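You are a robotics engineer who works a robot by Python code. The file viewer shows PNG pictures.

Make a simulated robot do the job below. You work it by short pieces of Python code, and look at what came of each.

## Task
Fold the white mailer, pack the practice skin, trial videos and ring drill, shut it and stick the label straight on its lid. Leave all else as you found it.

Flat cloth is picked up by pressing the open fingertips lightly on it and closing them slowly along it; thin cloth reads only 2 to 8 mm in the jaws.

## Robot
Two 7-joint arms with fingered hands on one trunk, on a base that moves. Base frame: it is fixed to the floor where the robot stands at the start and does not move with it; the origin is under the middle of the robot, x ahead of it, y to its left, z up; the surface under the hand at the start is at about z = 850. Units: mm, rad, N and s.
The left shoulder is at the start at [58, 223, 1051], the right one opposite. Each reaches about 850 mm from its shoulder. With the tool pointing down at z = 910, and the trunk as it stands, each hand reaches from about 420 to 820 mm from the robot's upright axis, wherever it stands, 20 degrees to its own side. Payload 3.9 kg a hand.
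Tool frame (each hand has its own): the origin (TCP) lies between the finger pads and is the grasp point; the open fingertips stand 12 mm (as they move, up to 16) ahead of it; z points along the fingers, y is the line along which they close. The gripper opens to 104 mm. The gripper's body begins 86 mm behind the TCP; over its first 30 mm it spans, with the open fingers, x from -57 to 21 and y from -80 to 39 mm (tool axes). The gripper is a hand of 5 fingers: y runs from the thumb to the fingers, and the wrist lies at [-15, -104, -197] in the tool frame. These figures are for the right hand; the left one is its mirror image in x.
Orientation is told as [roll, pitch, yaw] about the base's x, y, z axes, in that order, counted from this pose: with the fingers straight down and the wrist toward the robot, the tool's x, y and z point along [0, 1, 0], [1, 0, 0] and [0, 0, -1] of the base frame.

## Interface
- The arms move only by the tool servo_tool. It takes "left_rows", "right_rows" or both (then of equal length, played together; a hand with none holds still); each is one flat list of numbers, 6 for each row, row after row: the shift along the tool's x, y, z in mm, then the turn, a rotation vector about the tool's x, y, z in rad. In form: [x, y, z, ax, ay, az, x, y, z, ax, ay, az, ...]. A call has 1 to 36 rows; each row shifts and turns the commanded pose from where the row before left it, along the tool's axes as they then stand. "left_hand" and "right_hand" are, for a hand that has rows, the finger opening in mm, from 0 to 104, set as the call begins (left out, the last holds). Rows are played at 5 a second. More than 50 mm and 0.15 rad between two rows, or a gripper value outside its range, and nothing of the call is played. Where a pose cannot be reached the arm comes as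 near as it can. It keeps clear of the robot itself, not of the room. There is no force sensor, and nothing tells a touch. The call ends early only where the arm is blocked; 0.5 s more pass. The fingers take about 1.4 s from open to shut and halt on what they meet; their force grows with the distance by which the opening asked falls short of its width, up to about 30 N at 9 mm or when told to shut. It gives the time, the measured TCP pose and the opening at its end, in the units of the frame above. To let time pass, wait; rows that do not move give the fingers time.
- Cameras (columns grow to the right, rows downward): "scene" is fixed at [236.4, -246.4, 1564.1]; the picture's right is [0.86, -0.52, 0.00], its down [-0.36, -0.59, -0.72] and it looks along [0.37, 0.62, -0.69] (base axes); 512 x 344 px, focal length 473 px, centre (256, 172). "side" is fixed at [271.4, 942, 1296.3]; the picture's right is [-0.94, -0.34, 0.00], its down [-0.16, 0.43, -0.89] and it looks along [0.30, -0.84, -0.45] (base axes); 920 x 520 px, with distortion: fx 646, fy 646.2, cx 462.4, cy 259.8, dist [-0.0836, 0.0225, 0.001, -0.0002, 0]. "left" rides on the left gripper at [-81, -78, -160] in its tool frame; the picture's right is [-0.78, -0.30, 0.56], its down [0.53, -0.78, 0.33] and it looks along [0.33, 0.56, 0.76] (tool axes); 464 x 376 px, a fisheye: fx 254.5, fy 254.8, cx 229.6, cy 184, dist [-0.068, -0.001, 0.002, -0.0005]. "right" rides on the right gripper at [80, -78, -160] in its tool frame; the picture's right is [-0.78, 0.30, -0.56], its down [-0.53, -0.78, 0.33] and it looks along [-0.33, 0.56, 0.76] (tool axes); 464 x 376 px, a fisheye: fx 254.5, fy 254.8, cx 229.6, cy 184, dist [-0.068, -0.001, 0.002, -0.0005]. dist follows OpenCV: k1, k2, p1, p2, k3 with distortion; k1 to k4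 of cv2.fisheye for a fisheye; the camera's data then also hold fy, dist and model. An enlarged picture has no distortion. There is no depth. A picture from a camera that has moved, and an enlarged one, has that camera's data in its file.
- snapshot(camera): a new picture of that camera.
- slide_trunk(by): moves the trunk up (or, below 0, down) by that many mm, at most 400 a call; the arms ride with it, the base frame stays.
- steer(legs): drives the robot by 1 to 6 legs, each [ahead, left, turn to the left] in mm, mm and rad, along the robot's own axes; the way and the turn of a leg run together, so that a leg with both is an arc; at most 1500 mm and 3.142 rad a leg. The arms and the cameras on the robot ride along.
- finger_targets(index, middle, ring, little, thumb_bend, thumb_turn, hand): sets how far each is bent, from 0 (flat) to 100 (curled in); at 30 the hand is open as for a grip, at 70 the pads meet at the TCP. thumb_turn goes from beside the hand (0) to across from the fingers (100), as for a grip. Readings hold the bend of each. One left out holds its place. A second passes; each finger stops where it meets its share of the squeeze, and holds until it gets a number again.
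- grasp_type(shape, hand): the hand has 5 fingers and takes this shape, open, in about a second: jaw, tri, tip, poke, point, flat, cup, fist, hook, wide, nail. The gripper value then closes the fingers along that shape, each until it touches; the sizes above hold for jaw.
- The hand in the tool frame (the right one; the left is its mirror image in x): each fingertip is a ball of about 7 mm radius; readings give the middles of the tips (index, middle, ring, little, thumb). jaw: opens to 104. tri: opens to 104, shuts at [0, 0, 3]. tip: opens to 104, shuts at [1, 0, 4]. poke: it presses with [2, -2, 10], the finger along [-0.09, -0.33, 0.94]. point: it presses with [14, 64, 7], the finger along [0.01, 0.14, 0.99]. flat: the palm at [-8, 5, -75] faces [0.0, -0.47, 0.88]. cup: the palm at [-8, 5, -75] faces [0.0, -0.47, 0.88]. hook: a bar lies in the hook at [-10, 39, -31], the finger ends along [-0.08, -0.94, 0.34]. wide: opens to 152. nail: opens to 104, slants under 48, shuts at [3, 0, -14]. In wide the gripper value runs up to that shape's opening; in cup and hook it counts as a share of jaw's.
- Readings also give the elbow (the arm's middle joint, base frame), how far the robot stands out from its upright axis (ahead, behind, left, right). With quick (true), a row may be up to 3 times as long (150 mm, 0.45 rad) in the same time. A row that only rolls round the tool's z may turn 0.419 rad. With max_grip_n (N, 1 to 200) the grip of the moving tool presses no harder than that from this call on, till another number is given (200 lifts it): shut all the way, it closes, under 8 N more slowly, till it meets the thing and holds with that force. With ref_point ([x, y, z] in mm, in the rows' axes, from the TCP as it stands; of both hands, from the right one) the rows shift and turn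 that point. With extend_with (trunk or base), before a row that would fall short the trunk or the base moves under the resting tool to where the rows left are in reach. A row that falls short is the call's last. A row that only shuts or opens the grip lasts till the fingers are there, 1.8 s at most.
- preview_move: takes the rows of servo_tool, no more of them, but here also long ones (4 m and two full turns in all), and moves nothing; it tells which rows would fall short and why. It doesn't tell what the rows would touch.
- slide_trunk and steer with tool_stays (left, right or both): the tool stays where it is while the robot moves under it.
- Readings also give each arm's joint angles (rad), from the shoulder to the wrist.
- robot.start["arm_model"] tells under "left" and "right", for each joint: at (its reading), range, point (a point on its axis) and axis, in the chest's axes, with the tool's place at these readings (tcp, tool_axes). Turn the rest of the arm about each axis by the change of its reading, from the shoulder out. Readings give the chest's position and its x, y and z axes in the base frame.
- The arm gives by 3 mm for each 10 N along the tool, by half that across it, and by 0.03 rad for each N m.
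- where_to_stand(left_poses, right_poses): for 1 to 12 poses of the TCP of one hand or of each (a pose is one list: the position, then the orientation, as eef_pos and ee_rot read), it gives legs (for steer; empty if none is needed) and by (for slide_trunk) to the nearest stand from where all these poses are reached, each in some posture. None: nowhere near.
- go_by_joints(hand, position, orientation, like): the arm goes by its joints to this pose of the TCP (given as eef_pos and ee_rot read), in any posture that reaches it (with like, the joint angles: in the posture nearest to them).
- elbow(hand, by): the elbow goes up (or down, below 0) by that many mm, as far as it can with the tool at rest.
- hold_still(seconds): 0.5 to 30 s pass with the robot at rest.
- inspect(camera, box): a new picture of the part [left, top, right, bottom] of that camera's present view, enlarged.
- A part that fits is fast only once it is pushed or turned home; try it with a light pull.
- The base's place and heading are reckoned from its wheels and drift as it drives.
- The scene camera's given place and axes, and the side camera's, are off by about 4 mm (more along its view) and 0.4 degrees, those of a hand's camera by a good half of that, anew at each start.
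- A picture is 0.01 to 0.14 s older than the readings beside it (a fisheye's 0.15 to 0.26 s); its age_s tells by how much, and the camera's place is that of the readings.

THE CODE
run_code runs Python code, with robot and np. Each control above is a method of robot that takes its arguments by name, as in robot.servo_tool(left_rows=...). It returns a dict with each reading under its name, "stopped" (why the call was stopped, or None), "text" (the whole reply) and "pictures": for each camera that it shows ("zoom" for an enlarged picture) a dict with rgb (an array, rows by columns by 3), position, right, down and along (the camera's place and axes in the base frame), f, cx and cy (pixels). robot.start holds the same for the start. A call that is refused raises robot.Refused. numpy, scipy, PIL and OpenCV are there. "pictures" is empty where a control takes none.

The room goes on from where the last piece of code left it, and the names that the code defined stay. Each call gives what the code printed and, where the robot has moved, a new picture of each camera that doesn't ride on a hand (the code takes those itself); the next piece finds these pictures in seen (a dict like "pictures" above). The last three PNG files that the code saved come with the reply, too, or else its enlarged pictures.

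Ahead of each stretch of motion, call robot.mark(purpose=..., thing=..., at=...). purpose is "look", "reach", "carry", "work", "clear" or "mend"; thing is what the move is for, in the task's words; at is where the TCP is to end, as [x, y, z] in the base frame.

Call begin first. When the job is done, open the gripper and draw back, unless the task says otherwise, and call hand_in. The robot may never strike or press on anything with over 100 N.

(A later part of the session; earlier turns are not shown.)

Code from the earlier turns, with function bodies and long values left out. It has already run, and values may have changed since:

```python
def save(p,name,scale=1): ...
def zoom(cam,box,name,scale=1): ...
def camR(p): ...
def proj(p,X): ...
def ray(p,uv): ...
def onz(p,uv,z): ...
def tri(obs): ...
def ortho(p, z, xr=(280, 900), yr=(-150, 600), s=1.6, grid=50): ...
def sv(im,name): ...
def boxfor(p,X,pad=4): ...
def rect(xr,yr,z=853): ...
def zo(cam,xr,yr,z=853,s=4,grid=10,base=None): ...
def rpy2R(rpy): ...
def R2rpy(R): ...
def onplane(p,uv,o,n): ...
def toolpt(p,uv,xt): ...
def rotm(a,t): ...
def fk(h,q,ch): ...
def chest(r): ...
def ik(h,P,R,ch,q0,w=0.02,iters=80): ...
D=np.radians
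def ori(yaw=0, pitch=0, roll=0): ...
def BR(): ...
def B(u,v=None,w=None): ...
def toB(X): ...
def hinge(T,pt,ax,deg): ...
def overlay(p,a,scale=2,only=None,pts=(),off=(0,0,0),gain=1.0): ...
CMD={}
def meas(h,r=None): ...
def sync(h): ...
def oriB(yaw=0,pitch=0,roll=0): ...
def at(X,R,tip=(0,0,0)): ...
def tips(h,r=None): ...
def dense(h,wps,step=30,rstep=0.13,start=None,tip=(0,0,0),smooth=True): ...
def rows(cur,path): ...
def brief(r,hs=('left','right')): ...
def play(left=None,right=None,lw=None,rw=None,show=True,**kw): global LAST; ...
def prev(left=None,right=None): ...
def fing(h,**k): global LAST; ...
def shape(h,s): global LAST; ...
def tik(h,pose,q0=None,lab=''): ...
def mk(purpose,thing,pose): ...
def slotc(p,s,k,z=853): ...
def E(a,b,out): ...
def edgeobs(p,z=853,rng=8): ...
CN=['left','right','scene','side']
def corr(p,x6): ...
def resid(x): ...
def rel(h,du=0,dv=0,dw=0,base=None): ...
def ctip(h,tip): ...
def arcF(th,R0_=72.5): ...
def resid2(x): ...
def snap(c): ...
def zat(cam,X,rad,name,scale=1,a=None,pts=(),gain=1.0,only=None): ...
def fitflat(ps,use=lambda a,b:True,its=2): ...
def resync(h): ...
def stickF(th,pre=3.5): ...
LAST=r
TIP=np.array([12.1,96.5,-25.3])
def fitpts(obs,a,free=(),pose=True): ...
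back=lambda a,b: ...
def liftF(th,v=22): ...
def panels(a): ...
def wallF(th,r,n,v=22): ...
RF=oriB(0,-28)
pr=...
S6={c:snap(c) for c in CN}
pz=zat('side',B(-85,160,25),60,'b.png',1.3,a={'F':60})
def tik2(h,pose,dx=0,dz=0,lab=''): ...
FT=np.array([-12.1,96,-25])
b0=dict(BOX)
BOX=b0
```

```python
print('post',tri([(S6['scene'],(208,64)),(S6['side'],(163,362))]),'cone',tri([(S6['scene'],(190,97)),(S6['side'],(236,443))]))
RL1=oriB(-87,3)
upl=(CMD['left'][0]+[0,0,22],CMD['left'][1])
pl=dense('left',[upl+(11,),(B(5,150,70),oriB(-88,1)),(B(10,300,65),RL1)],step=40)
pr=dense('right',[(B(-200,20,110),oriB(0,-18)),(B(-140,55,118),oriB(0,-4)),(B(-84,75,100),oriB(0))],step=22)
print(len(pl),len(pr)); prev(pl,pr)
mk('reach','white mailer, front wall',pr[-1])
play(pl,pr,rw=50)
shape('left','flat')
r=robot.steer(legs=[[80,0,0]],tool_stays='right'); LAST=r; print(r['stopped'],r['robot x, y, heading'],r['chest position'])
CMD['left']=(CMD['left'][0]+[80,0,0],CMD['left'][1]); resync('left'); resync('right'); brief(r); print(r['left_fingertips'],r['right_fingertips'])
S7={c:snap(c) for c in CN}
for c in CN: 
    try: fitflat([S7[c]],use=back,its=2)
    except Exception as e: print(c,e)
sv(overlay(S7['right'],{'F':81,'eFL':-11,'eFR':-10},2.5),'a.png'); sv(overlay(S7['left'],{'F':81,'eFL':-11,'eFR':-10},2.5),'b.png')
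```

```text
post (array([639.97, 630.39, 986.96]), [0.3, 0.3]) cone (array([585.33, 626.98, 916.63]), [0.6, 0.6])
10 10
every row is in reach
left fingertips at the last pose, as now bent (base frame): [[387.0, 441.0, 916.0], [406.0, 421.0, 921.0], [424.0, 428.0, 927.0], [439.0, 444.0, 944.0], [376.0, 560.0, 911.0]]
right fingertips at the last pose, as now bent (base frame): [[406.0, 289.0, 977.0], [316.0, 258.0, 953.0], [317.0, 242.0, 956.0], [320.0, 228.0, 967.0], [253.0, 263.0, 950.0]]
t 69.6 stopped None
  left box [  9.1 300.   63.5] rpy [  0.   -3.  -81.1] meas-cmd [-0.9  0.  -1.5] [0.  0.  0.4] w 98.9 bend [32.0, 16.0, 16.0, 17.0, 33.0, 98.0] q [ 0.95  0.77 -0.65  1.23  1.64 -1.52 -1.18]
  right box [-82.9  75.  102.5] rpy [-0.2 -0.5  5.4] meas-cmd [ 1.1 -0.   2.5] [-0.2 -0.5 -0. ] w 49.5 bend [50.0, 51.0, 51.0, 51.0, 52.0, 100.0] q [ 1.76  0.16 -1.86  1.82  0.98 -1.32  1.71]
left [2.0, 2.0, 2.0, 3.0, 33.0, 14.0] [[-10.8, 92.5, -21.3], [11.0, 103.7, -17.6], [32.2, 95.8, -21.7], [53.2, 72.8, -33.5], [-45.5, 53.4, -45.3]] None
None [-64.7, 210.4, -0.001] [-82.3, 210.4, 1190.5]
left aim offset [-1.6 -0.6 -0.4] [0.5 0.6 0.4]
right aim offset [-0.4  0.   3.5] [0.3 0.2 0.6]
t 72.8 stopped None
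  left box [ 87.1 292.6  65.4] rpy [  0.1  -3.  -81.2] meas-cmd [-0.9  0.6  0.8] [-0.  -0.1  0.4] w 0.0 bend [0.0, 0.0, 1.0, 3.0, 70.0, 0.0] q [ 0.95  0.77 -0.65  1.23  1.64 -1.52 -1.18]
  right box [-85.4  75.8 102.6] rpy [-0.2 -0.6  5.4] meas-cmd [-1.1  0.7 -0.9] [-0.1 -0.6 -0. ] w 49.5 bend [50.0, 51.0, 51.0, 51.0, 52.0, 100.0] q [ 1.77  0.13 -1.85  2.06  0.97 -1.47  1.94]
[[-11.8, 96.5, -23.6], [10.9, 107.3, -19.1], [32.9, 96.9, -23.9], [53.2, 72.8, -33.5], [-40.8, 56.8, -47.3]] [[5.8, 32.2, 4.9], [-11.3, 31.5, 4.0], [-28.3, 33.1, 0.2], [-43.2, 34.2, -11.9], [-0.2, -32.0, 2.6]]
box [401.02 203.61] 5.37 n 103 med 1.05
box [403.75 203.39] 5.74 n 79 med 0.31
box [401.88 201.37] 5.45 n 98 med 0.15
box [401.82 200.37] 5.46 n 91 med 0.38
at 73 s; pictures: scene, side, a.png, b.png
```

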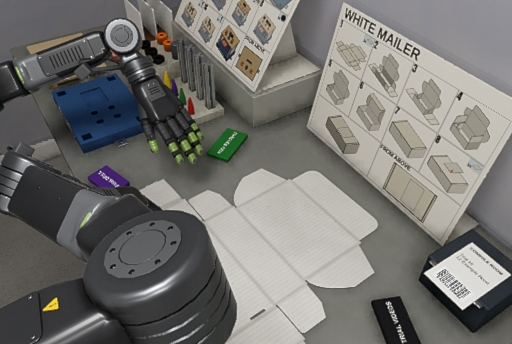

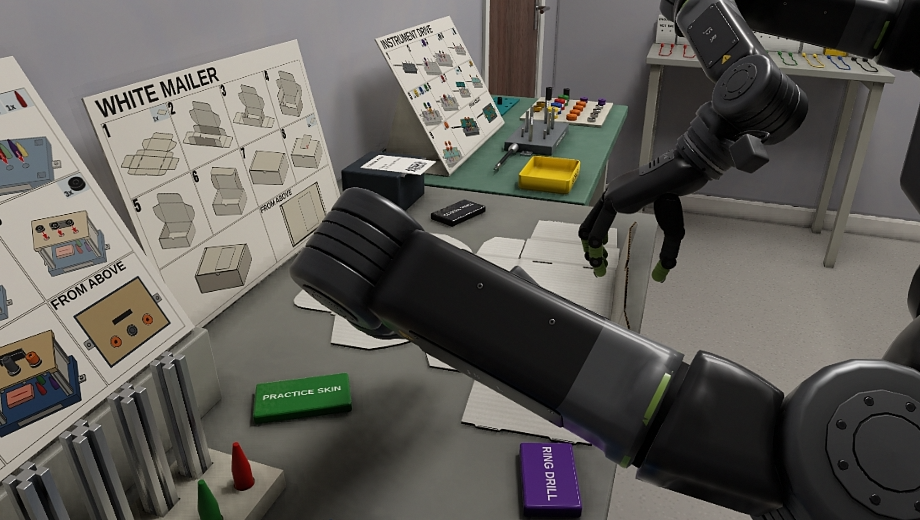

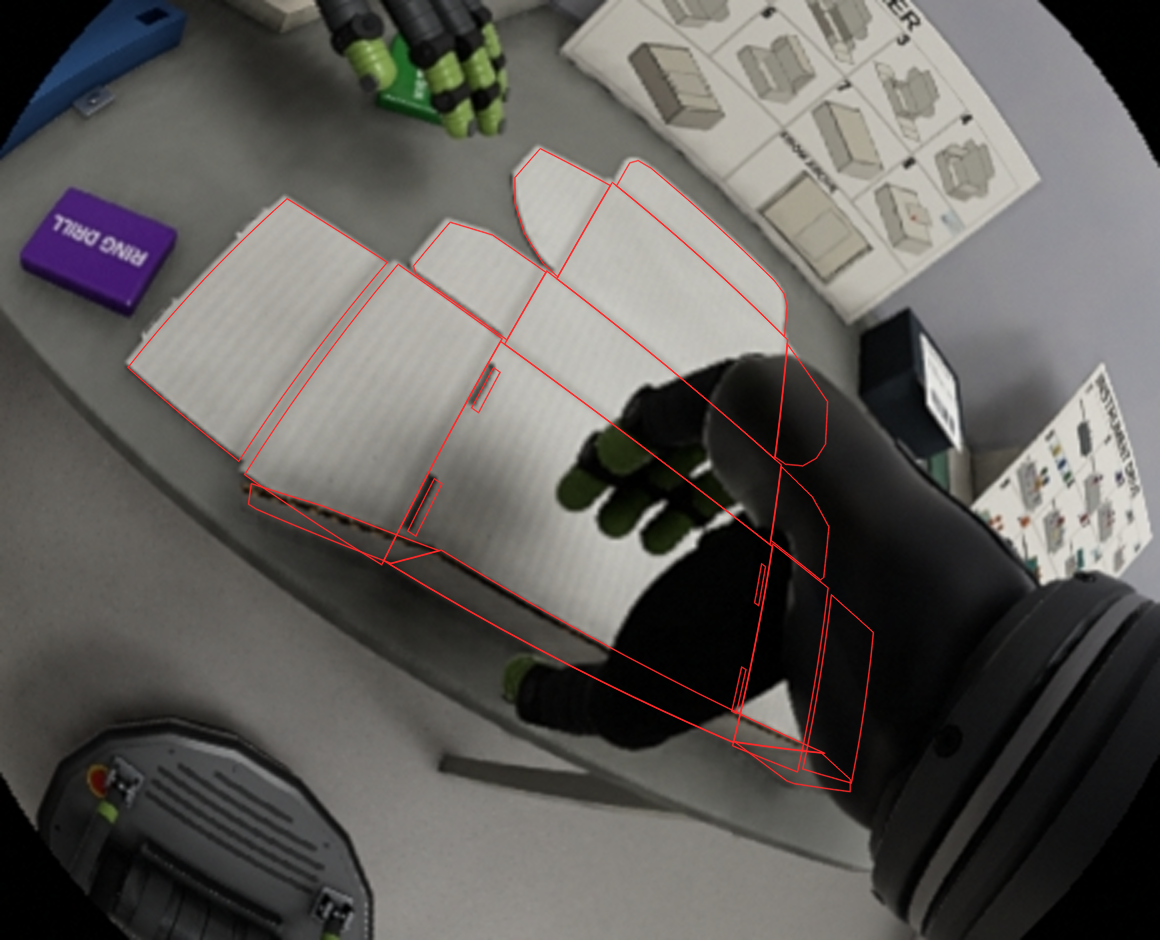

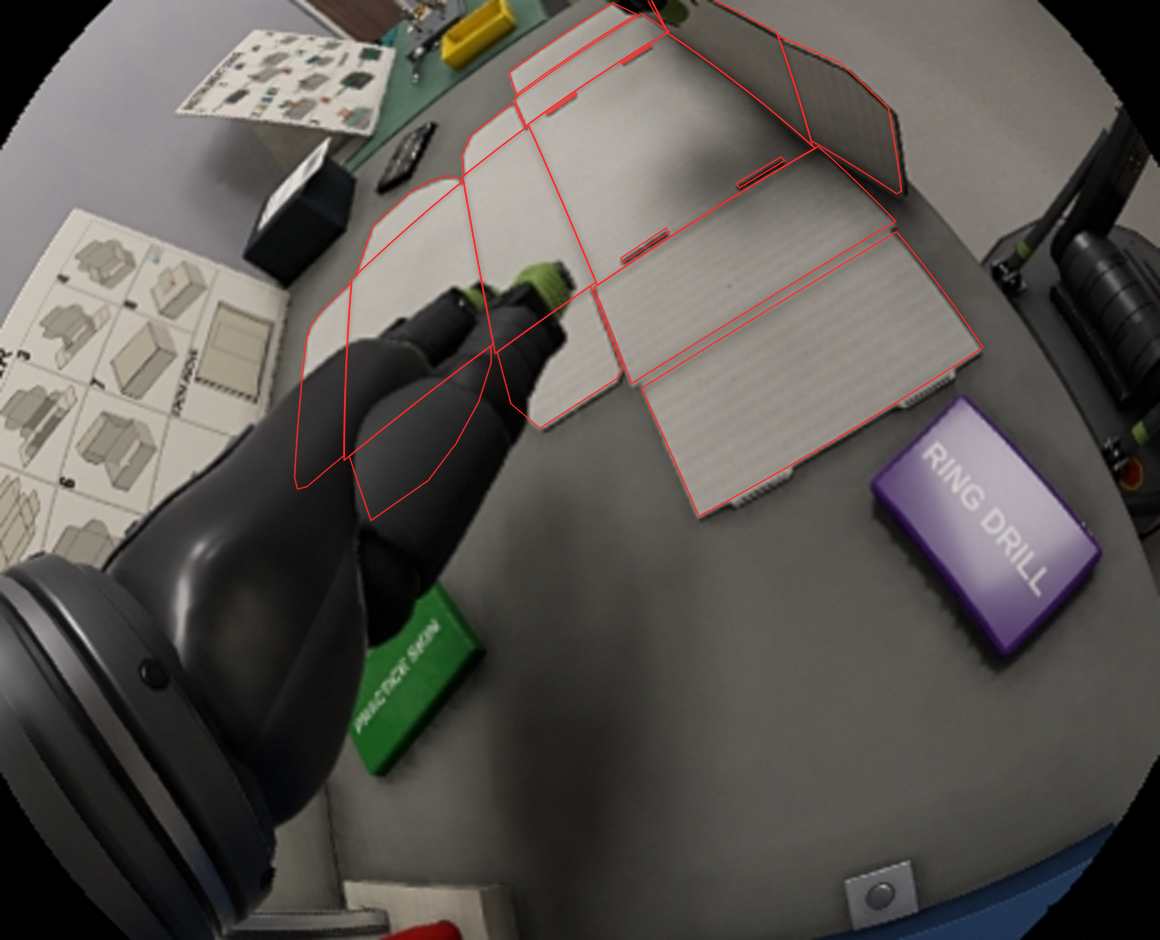

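```python
BOX={'c':np.array([402.7,203.4]),'yaw':D(5.5)}
FT=np.array([-11.8,96.5,-23.6]); RR=oriB(0); RL=oriB(-88,18)
pr=dense('right',[(B(-80.5,75,56),RR)],step=16)
mk('reach','white mailer, front wall',pr[-1])
pl=dense('left',[at(B(88,235,40),oriB(-88,14),FT)],tip=FT,step=12)
play(pl,pr)
play(None,[CMD['right']],rw=0,max_grip_n=12); print(LAST['right_fingertips'])
pr=dense('right',[(B(-84,75,76),RR,10),(B(-97,75,138),RR,16)])
pl=dense('left',[at(B(78,205,11),RL,FT)],tip=FT,step=9)
mk('work','white mailer',pr[-1])
play(pl,pr)
S7={c:snap(c) for c in CN}
sv(overlay(S7['left'],None,2.5),'b.png'); sv(overlay(S7['right'],None,2.5),'a.png')
pz=zat('scene',B(60,150,20),110,'c.png',2.2)
```

```text
t 75.2 stopped None
  left box [ 96.1 323.2  -6.4] rpy [ -0.1 -14.3 -82.2] meas-cmd [-0.6 -0.1 -0.2] [-0.3  0.   0.3] w 0.0 bend [0.0, 0.0, 1.0, 2.0, 70.0, 0.0] q [ 0.87  0.7  -0.56  0.86  1.76 -1.53 -1.57]
  right box [-80.2  74.9  55.6] rpy [-0.2 -0.5  5.4] meas-cmd [ 0.3 -0.1 -0.4] [-0.1 -0.5 -0.1] w 49.5 bend [50.0, 51.0, 51.0, 51.0, 52.0, 100.0] q [ 1.68  0.11 -1.93  2.01  0.85 -1.44  1.97]
t 77.3 stopped None
  right box [-80.1  74.9  55.5] rpy [-0.2 -0.5  5.4] meas-cmd [ 0.4 -0.1 -0.5] [-0.2 -0.5 -0.1] w 0.4 bend [70.0, 71.0, 71.0, 72.0, 67.0, 100.0] q [ 1.68  0.11 -1.93  2.01  0.85 -1.44  1.97]
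[[6.5, 2.4, 4.2], [-11.2, 4.2, 3.1], [-28.8, 1.3, 0.5], [-43.2, 1.9, -11.9], [0.1, -11.3, 3.8]]
t 79.3 stopped None
  left box [ 86.4 288.2 -41.3] rpy [  0.1 -18.  -82.2] meas-cmd [-0.4 -1.6 -0. ] [ 0.  -0.1  0.4] w 0.0 bend [0.0, 0.0, 1.0, 0.0, 32.0, 1.0] q [ 0.79  0.64 -0.54  0.87  1.78 -1.46 -1.62]
  right box [-97.6  74.9 137.4] rpy [-0.2 -0.5  5.4] meas-cmd [-0.6 -0.1 -0.6] [-0.1 -0.5 -0.1] w 0.3 bend [70.0, 71.0, 71.0, 72.0, 68.0, 100.0] q [ 1.82  0.14 -1.78  2.1   1.05 -1.52  1.94]
at 79 s; pictures: scene, side, b.png, a.png, c.png
```

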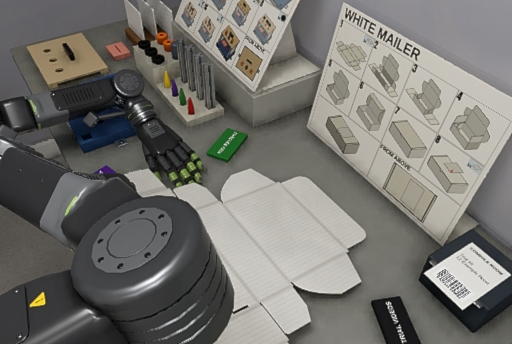

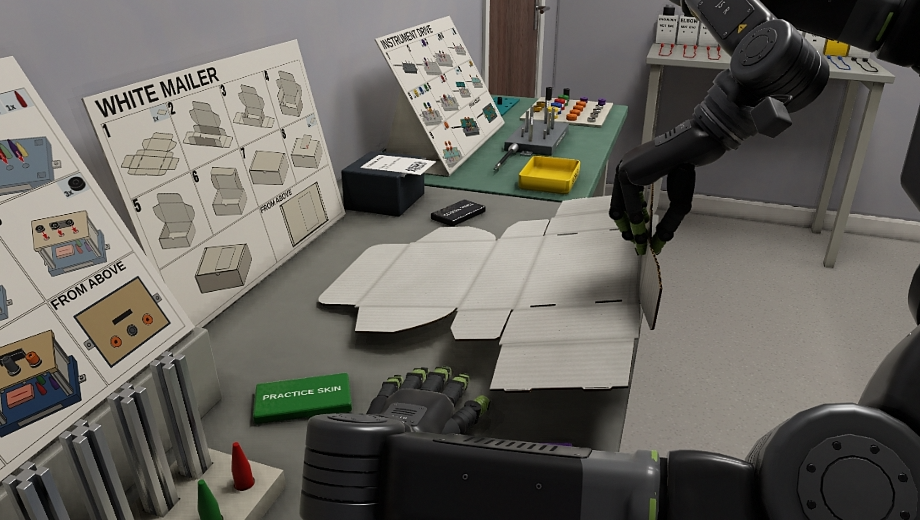

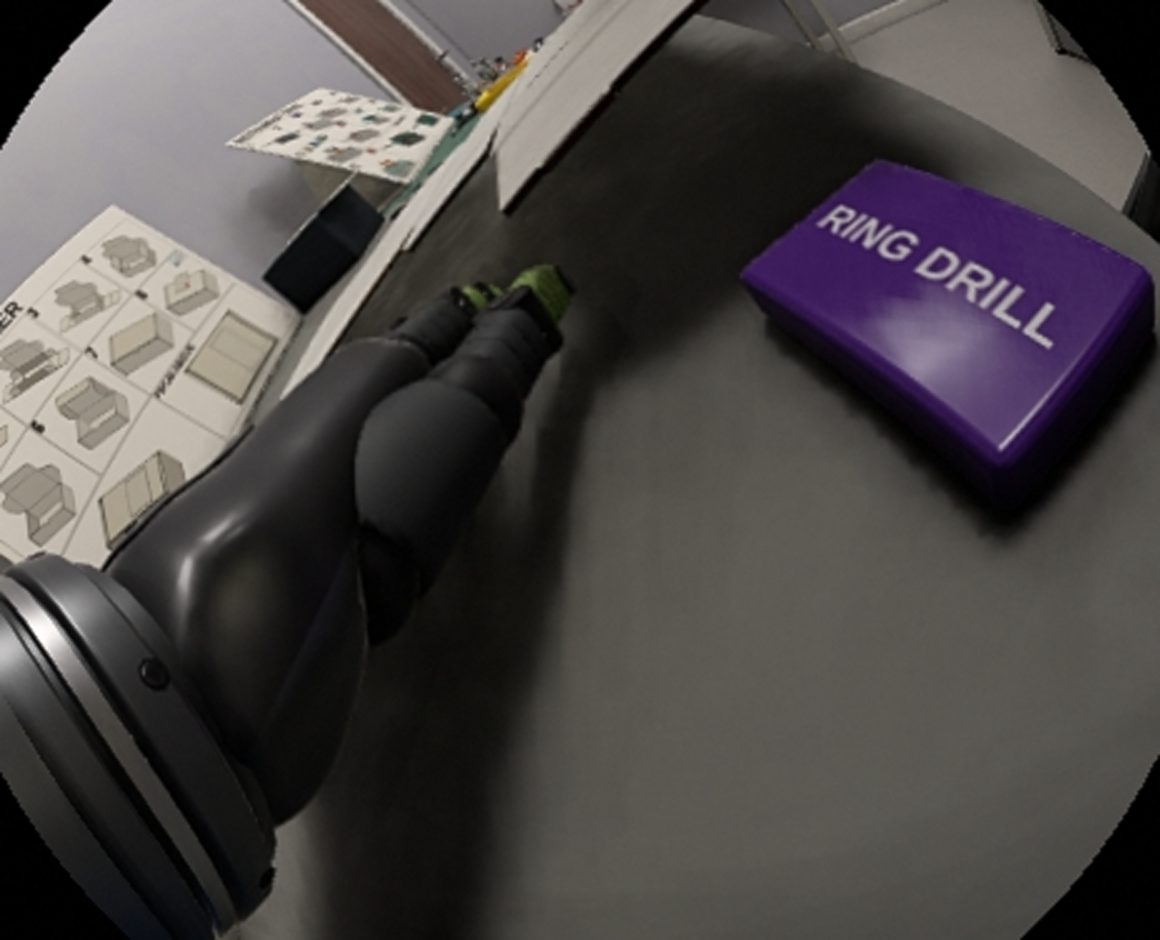

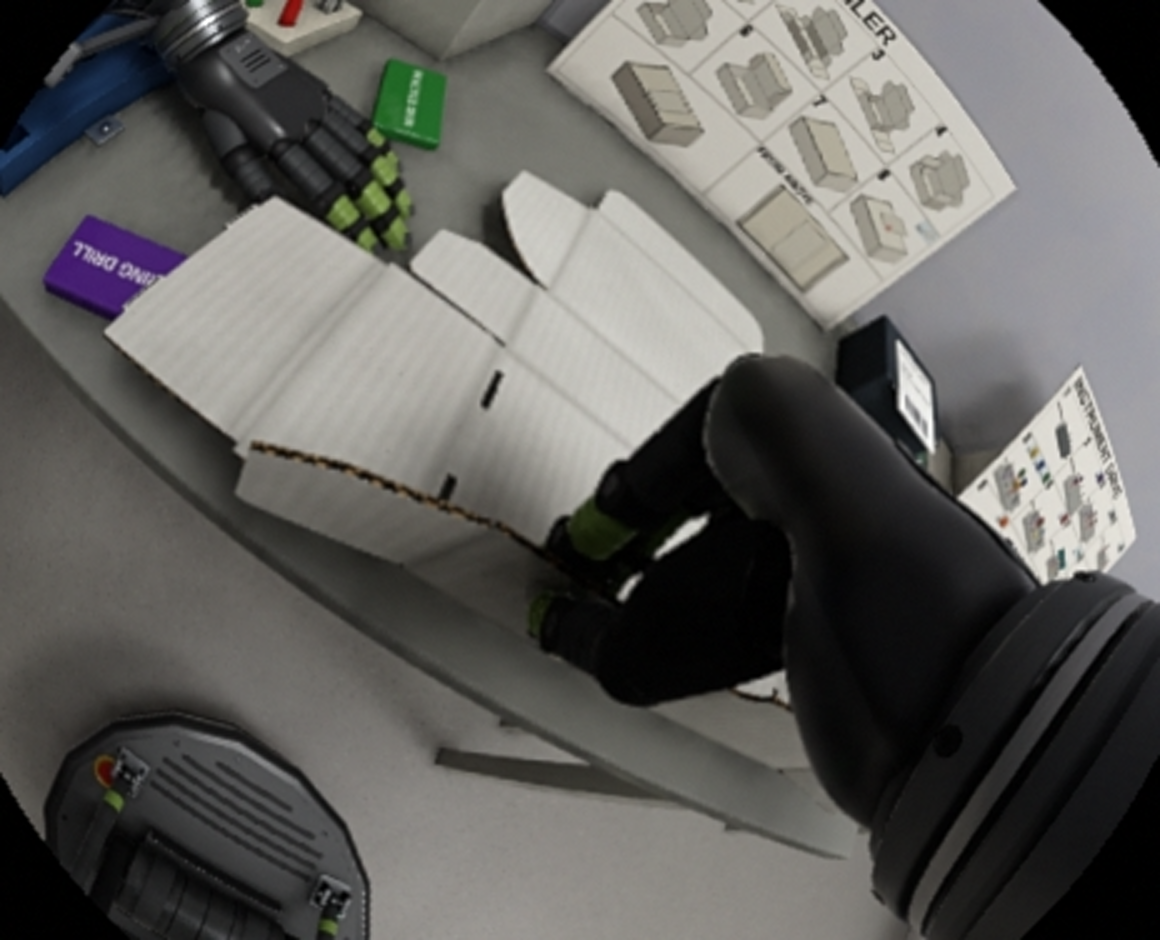

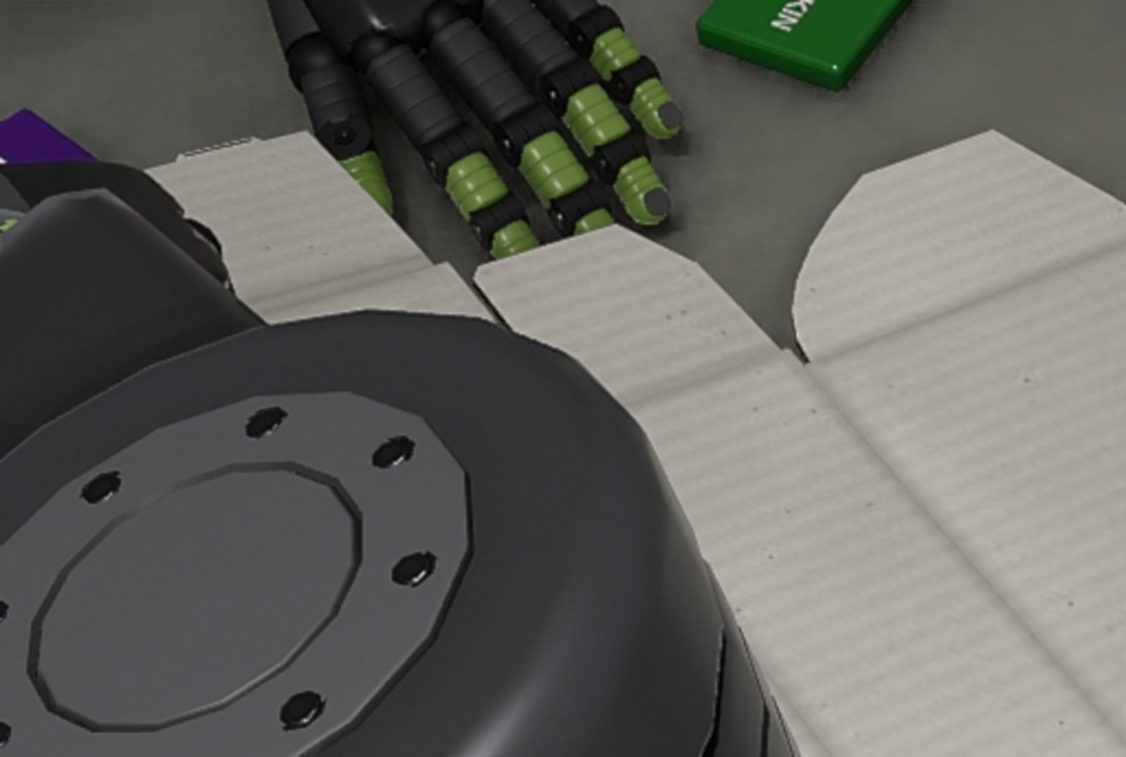

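```python
for n,a,b in [('v3',(616,226),(443,230)),('v2',(483,266),(413,258)),('v4',(697,263),(487,245)),('v5',(785,349),(540,287)),('flap5',(993,130),(525,171)),('flap4',(863,175),(503,195)),('iL2',(308,131),(274,197))]:
    X,e=tri([(pz,np.array(a)/2.2),(S7['right'],np.array(b)/2.5)]); print(n,toB(X).round(1),e)
print(toB(tips('left')))
for n,a,b in [('v3',(616,226),(454,338)),('iL2',(308,131),(491,387)),('flap5',(993,130),(356,330))]:
    X,e=tri([(pz,np.array(a)/2.2),(S7['side'],b)]); print(n,toB(X).round(1),e)
```

```text
v3 [ 94.1 175.3  44. ] [0.6, 0.6]
v2 [ 51.9 176.9  53.3] [2.0, 2.0]
v4 [105.7 148.9  43.5] [0.9, 0.9]
v5 [109.  107.6  39.5] [0.3, 0.3]
flap5 [220.4 159.5  24.5] [0.5, 0.5]
flap4 [172.  160.8  31. ] [0.1, 0.1]
iL2 [ 37.8 260.6  49.1] [0.5, 0.5]
[[ 78.06 203.34  10.94]
 [101.22 192.62  10.02]
 [122.73 204.89  11.39]
 [143.72 229.82  16.85]
 [ 46.58 248.07  21.42]]
v3 [ 94.6 175.1  43.9] [0.9, 0.9]
iL2 [ 36.3 257.6  51.4] [0.2, 0.2]
flap5 [220.  159.1  24.1] [0.2, 0.2]
at 79 s; pictures: none, as the robot has not moved
```

```python
mk('reach','white mailer, back wall',CMD['left'])
fing('left',thumb_bend=100)
print(toB(tips('left')))
zat('scene',tips('left')[0]+[0,60,20],80,'a.png',2); zat('right',tips('left')[0]+[0,60,20],80,'b.png',2)
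```

```text
left [0.0, 0.0, 1.0, 0.0, 15.0, 8.0] [[-11.8, 96.5, -23.6], [10.9, 107.3, -19.1], [32.9, 96.9, -23.9], [54.9, 75.7, -36.5], [-61.6, 45.5, -49.0]] None
[[ 78.08 203.53  11.24]
 [101.24 192.82  10.32]
 [122.75 205.08  11.69]
 [143.74 230.02  17.15]
 [ 26.   257.79  19.6 ]]
at 81 s; pictures: scene, side, a.png, b.png
```

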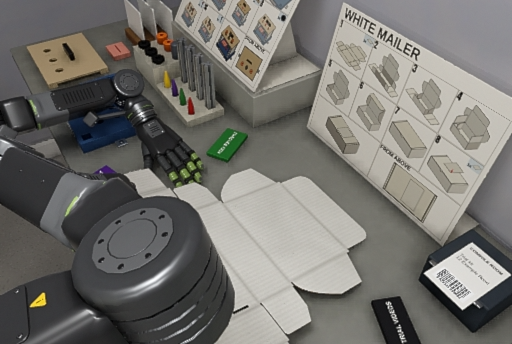

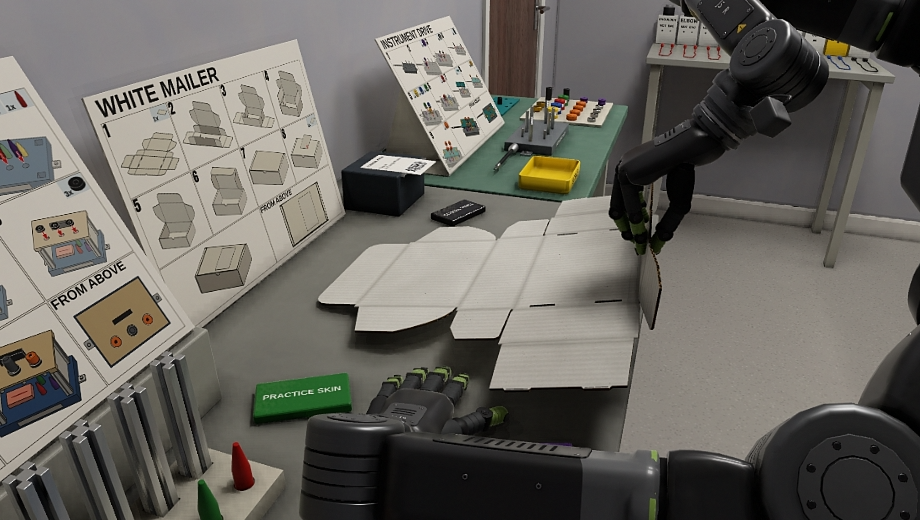

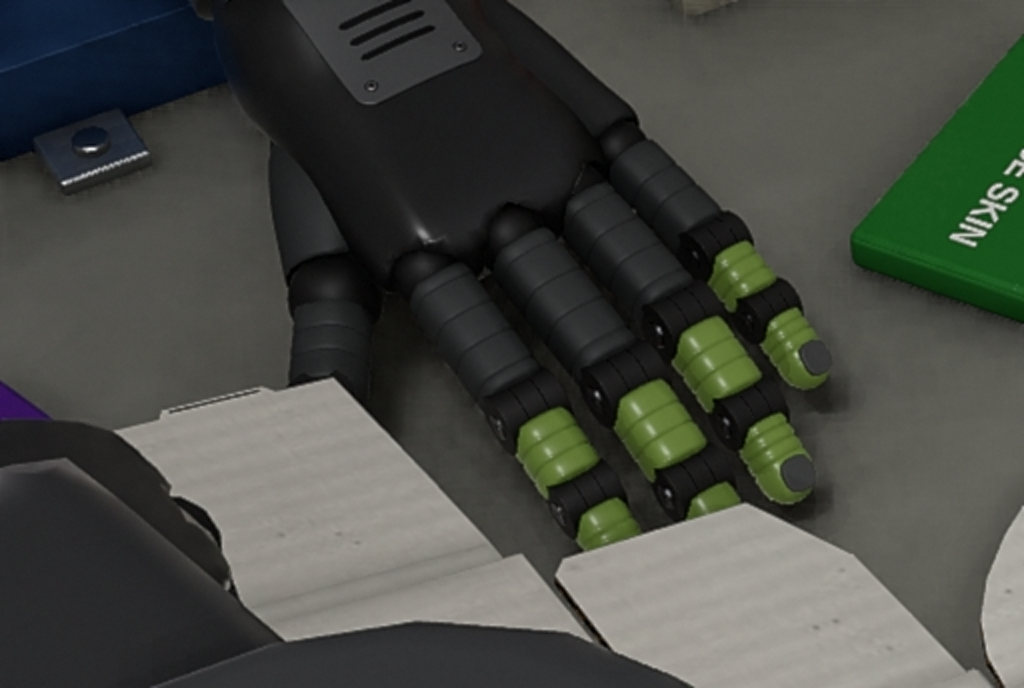

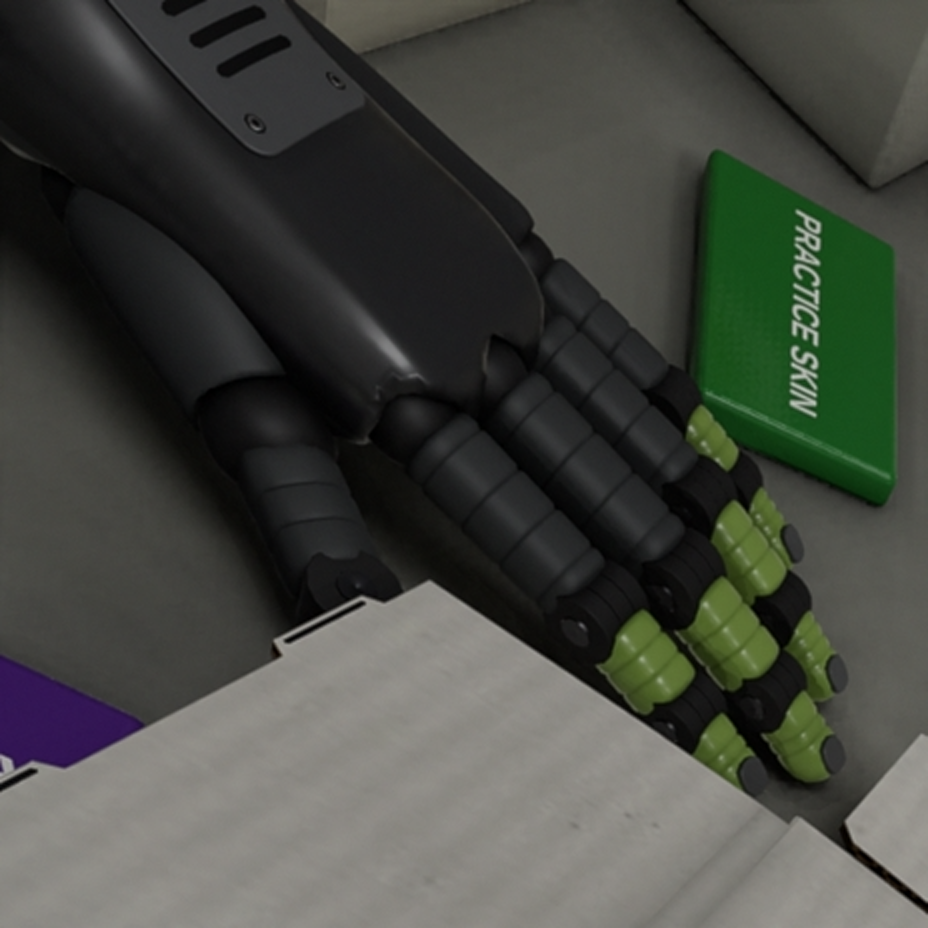

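```python
LAST=robot.hold_still(seconds=2.0); print(LAST['left_bend'],LAST['left_fingertips']); print(toB(tips('left'))); brief(LAST)
zat('scene',tips('left')[0]+[0,60,20],80,'a.png',2); zat('right',tips('left')[0]+[0,60,20],80,'b.png',2); save(snap('left'),'c.png',2)
```

```text
[0.0, 0.0, 1.0, 0.0, 100.0, 0.0] [[-11.8, 96.5, -23.6], [10.9, 107.3, -19.1], [32.9, 96.9, -23.9], [54.9, 75.7, -36.5], [-40.0, 44.7, -54.0]]
[[ 78.08 203.53  11.24]
 [101.24 192.82  10.32]
 [122.75 205.08  11.69]
 [143.74 230.02  17.15]
 [ 47.48 260.98  24.13]]
t 82.6 stopped None
  left box [ 86.4 288.4 -41. ] rpy [  0.1 -18.  -82.2] meas-cmd [-0.4 -1.4  0.3] [ 0.  -0.1  0.4] w 51.2 bend [0.0, 0.0, 1.0, 0.0, 100.0, 0.0] q [ 0.79  0.65 -0.54  0.87  1.78 -1.46 -1.62]
  right box [-97.1  75.  137.3] rpy [-0.2 -0.5  5.4] meas-cmd [-0.1  0.  -0.7] [-0.1 -0.5 -0.1] w 0.3 bend [70.0, 71.0, 71.0, 72.0, 67.0, 100.0] q [ 1.82  0.14 -1.78  2.1   1.05 -1.52  1.93]
at 83 s; pictures: scene, side, a.png, b.png, c.png
```

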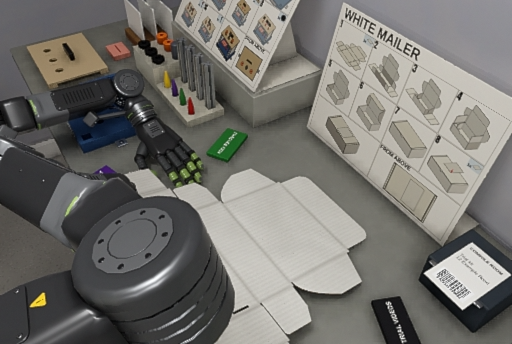

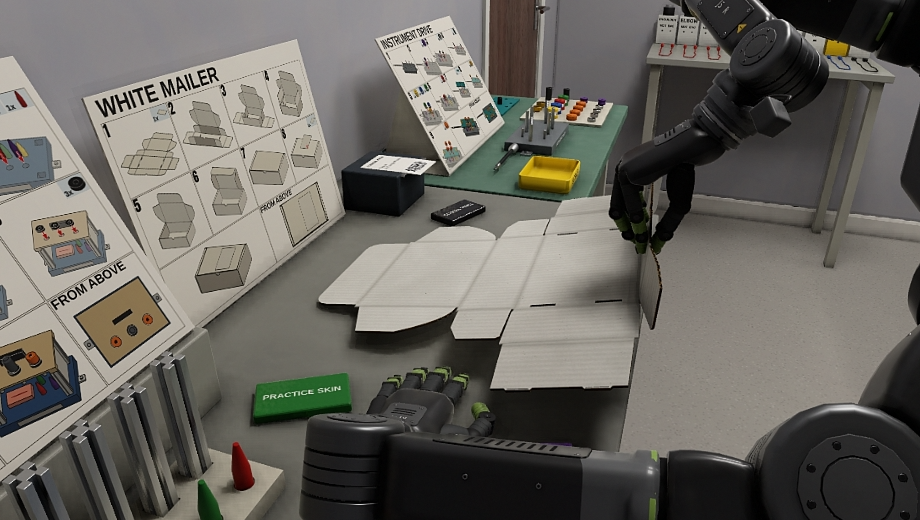

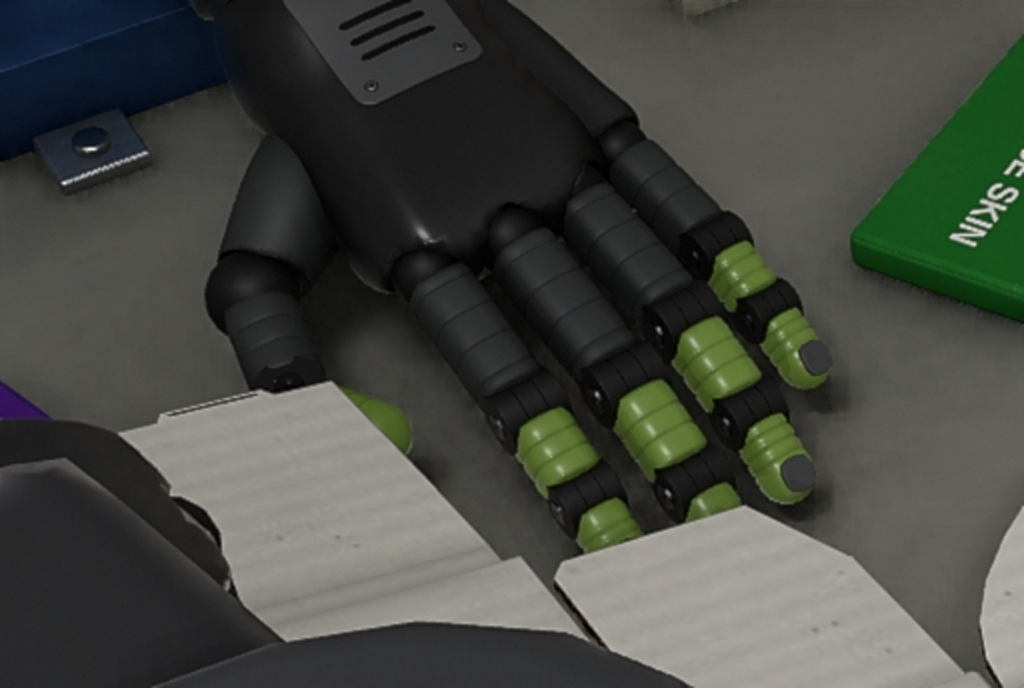

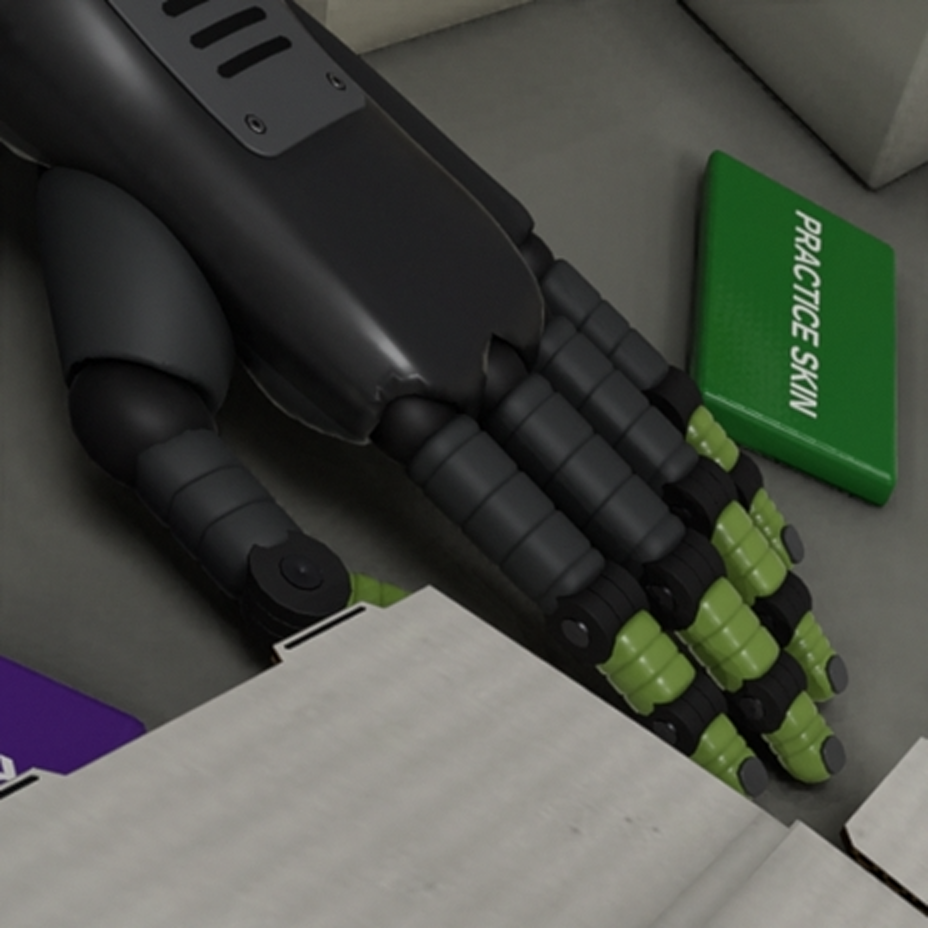

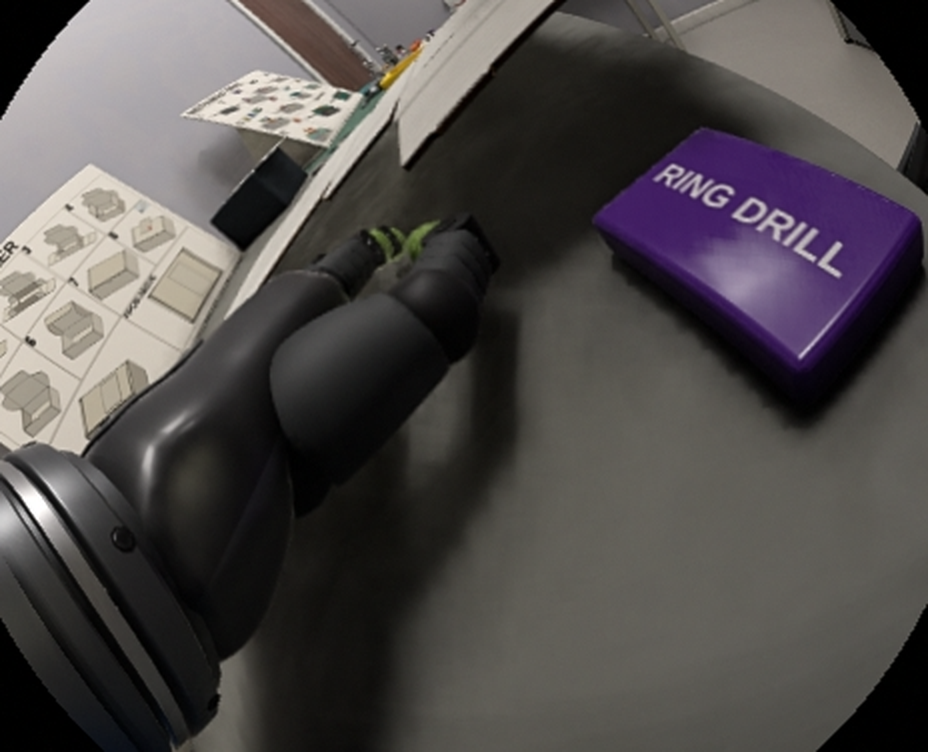

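```python
RL=oriB(-90,18)
pl=dense('left',[at(B(100,170,11.5),RL,FT),at(B(105,100,12),RL,FT)],tip=FT,step=18)
mk('reach','white mailer, back wall',pl[-1]); play(pl,None)
pr=dense('right',[(B(-106,75,72),RR,16),(B(-109,75,55),RR,8)])
mk('carry','white mailer',pr[-1]); play(None,pr)
S7={c:snap(c) for c in CN}
sv(overlay(S7['left'],None,2.5),'b.png'); sv(overlay(S7['right'],None,2.5),'a.png')
pz=zat('side',B(-20,150,20),110,'c.png',1.3)
```

```text
t 84.6 stopped None
  left box [117.4 183.5 -39.4] rpy [  0.  -17.8 -83.9] meas-cmd [ 0.6 -1.   0.9] [0.2 0.  0.6] w 51.3 bend [0.0, 0.0, 1.0, 0.0, 95.0, 0.0] q [ 0.9   0.45 -0.64  0.78  1.71 -1.38 -1.55]
t 86.6 stopped None
  right box [-108.9   74.5   56. ] rpy [-0.2 -0.7  5.3] meas-cmd [ 0.1 -0.5  1. ] [-0.1 -0.7 -0.2] w 0.3 bend [70.0, 72.0, 72.0, 72.0, 67.0, 100.0] q [ 1.68  0.08 -1.94  2.09  0.84 -1.5   2.05]
at 87 s; pictures: scene, side, b.png, a.png, c.png
```

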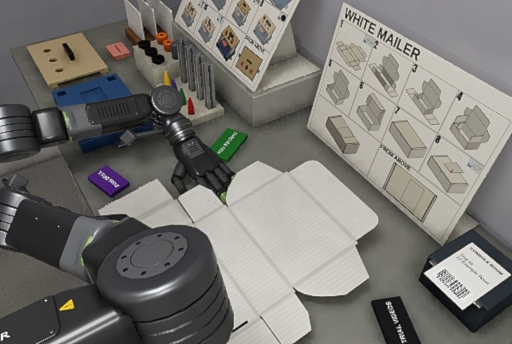

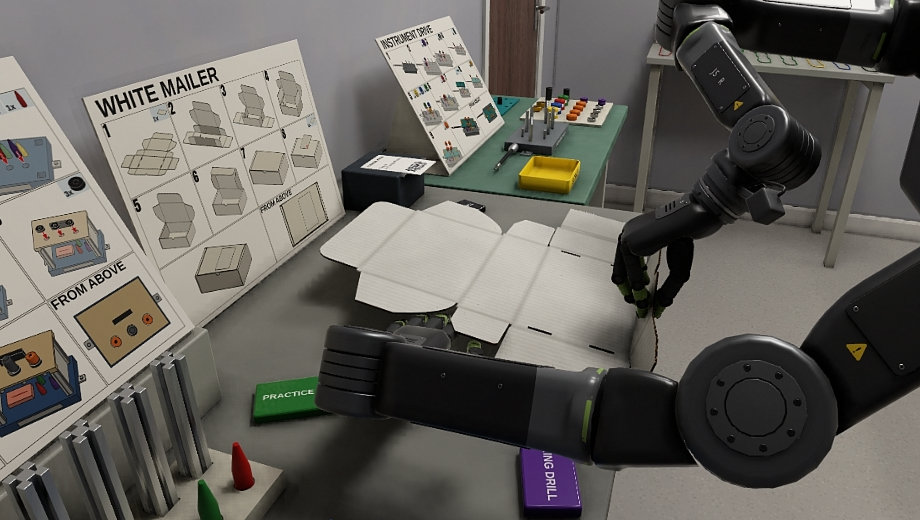

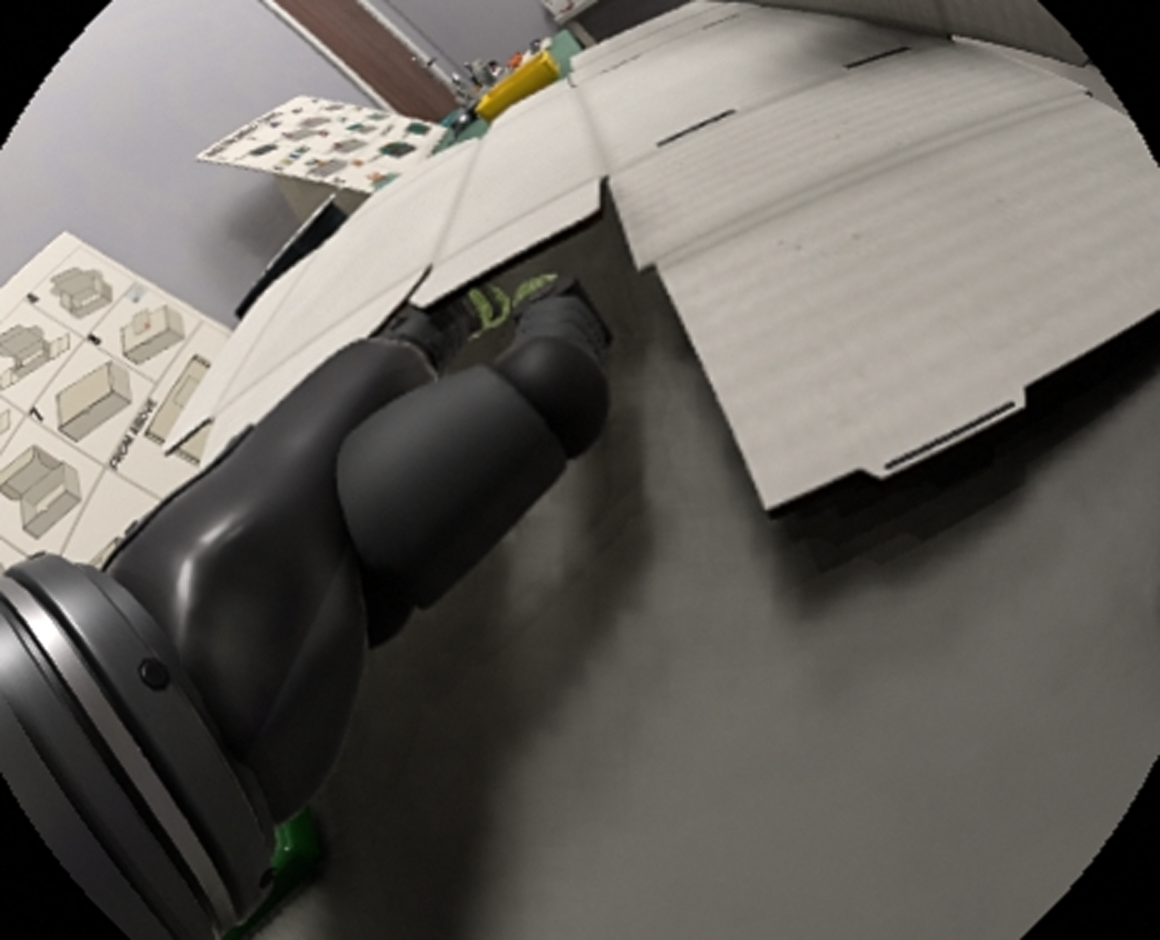

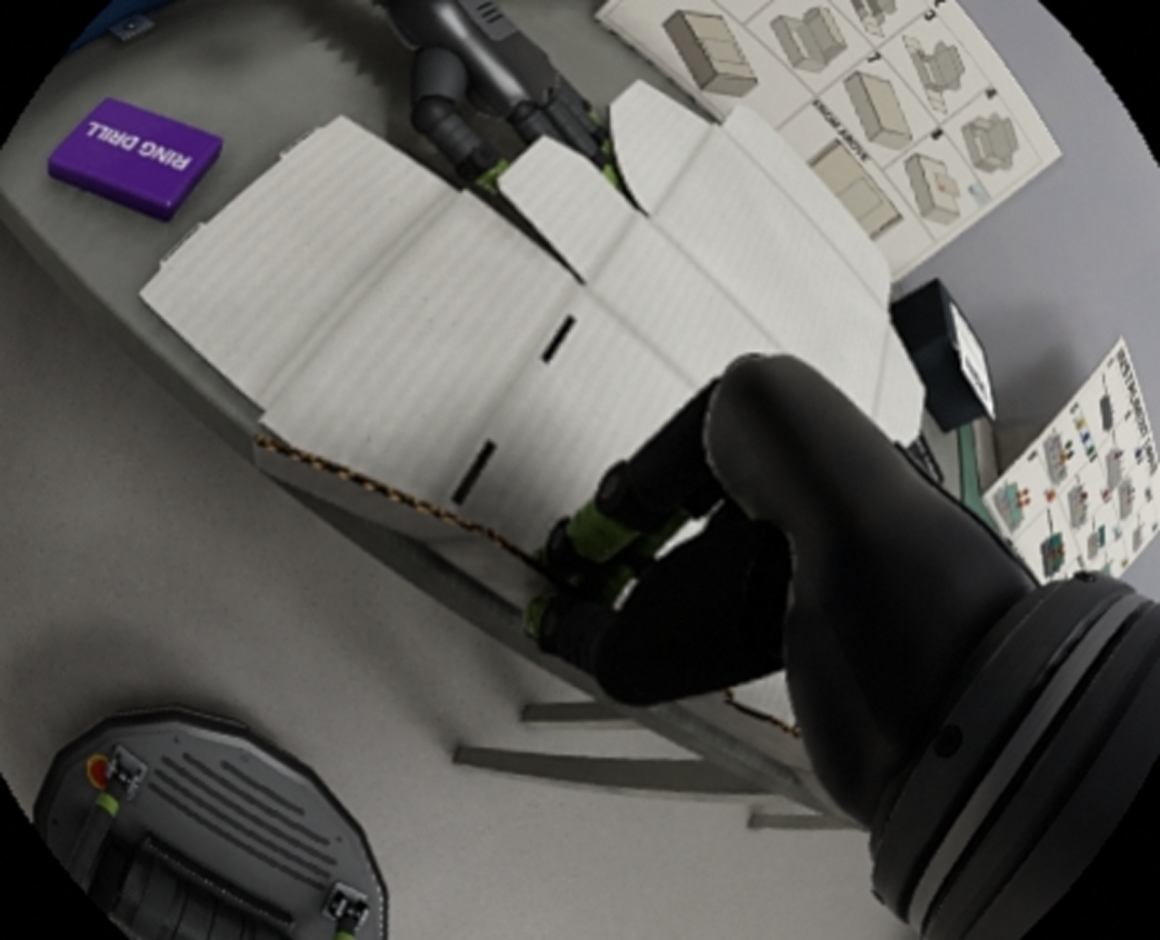

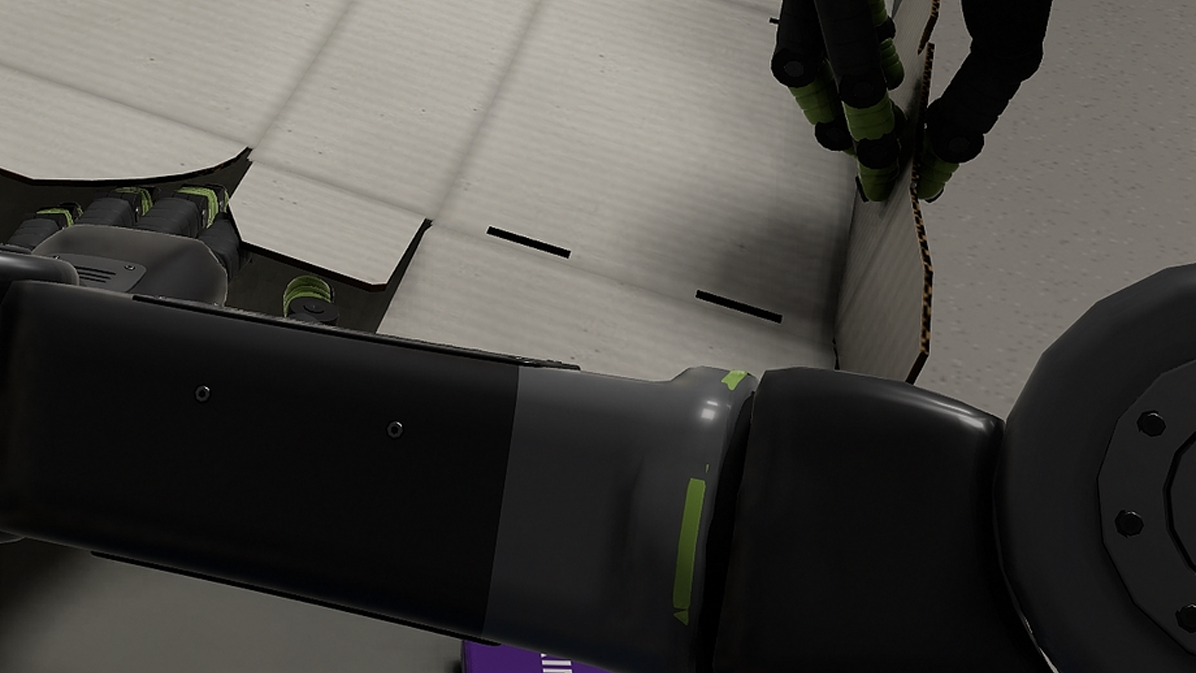

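```python
pts={}
for n,a,b in [('slotB_back',(488,231),(572,317)),('slotB_front',(570,254),(546,359)),('slotF_back',(697,294),(491,443)),('slotF_front',(782,319),(457,501)),('corner',(430,220),(583,282)),('earv5',(250,150),(647,212)),('earv2',(375,286),(503,178)),('earv3',(243,243),(546,137))]:
    X,e=tri([(pz,np.array(a)/1.3),(S7['right'],np.array(b)/2.5)]); pts[n]=X; print(n,toB(X).round(1),e)
for n,a,b in [('cornerR',(548,246),None)]: pass
print('tuckR',[toB(x).round(1) for x in [tri([(S7['scene'],(379,224)),(S7['side'],(414,212))])[0]]])
print('flapR5',toB(tri([(S7['scene'],(369,277)),(S7['side'],(447,201))])[0]).round(1),'flapL5',toB(tri([(S7['scene'],(261,161)),(S7['side'],(356,298))])[0]).round(1))
print(toB(tips('left')))
```

```text
slotB_back [ 24.4 100.3  22. ] [0.7, 0.7]
slotB_front [ -4.7 102.3  19.2] [0.0, 0.0]
slotF_back [-50.  105.2  11.5] [0.7, 0.7]
slotF_front [-78.7 106.9   8.1] [0.1, 0.1]
corner [ 44.7 104.2  25.7] [0.7, 0.7]
earv5 [113.4  93.5  38. ] [0.5, 0.5]
earv2 [ 52.4 165.7  38.7] [0.8, 0.8]
earv3 [ 97.4 162.7  44.9] [0.3, 0.3]
tuckR [array([ 261.8, -133.3,   67.5])]
flapR5 [ 205.2 -187.8   54.3] flapL5 [228.4 136.8  55.2]
[[106.37  98.73  12.03]
 [129.18  87.3   11.03]
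 [151.07  98.88  12.44]
 [172.83 123.13  17.99]
 [ 77.6  156.84  23.94]]
at 87 s; pictures: none, as the robot has not moved
```

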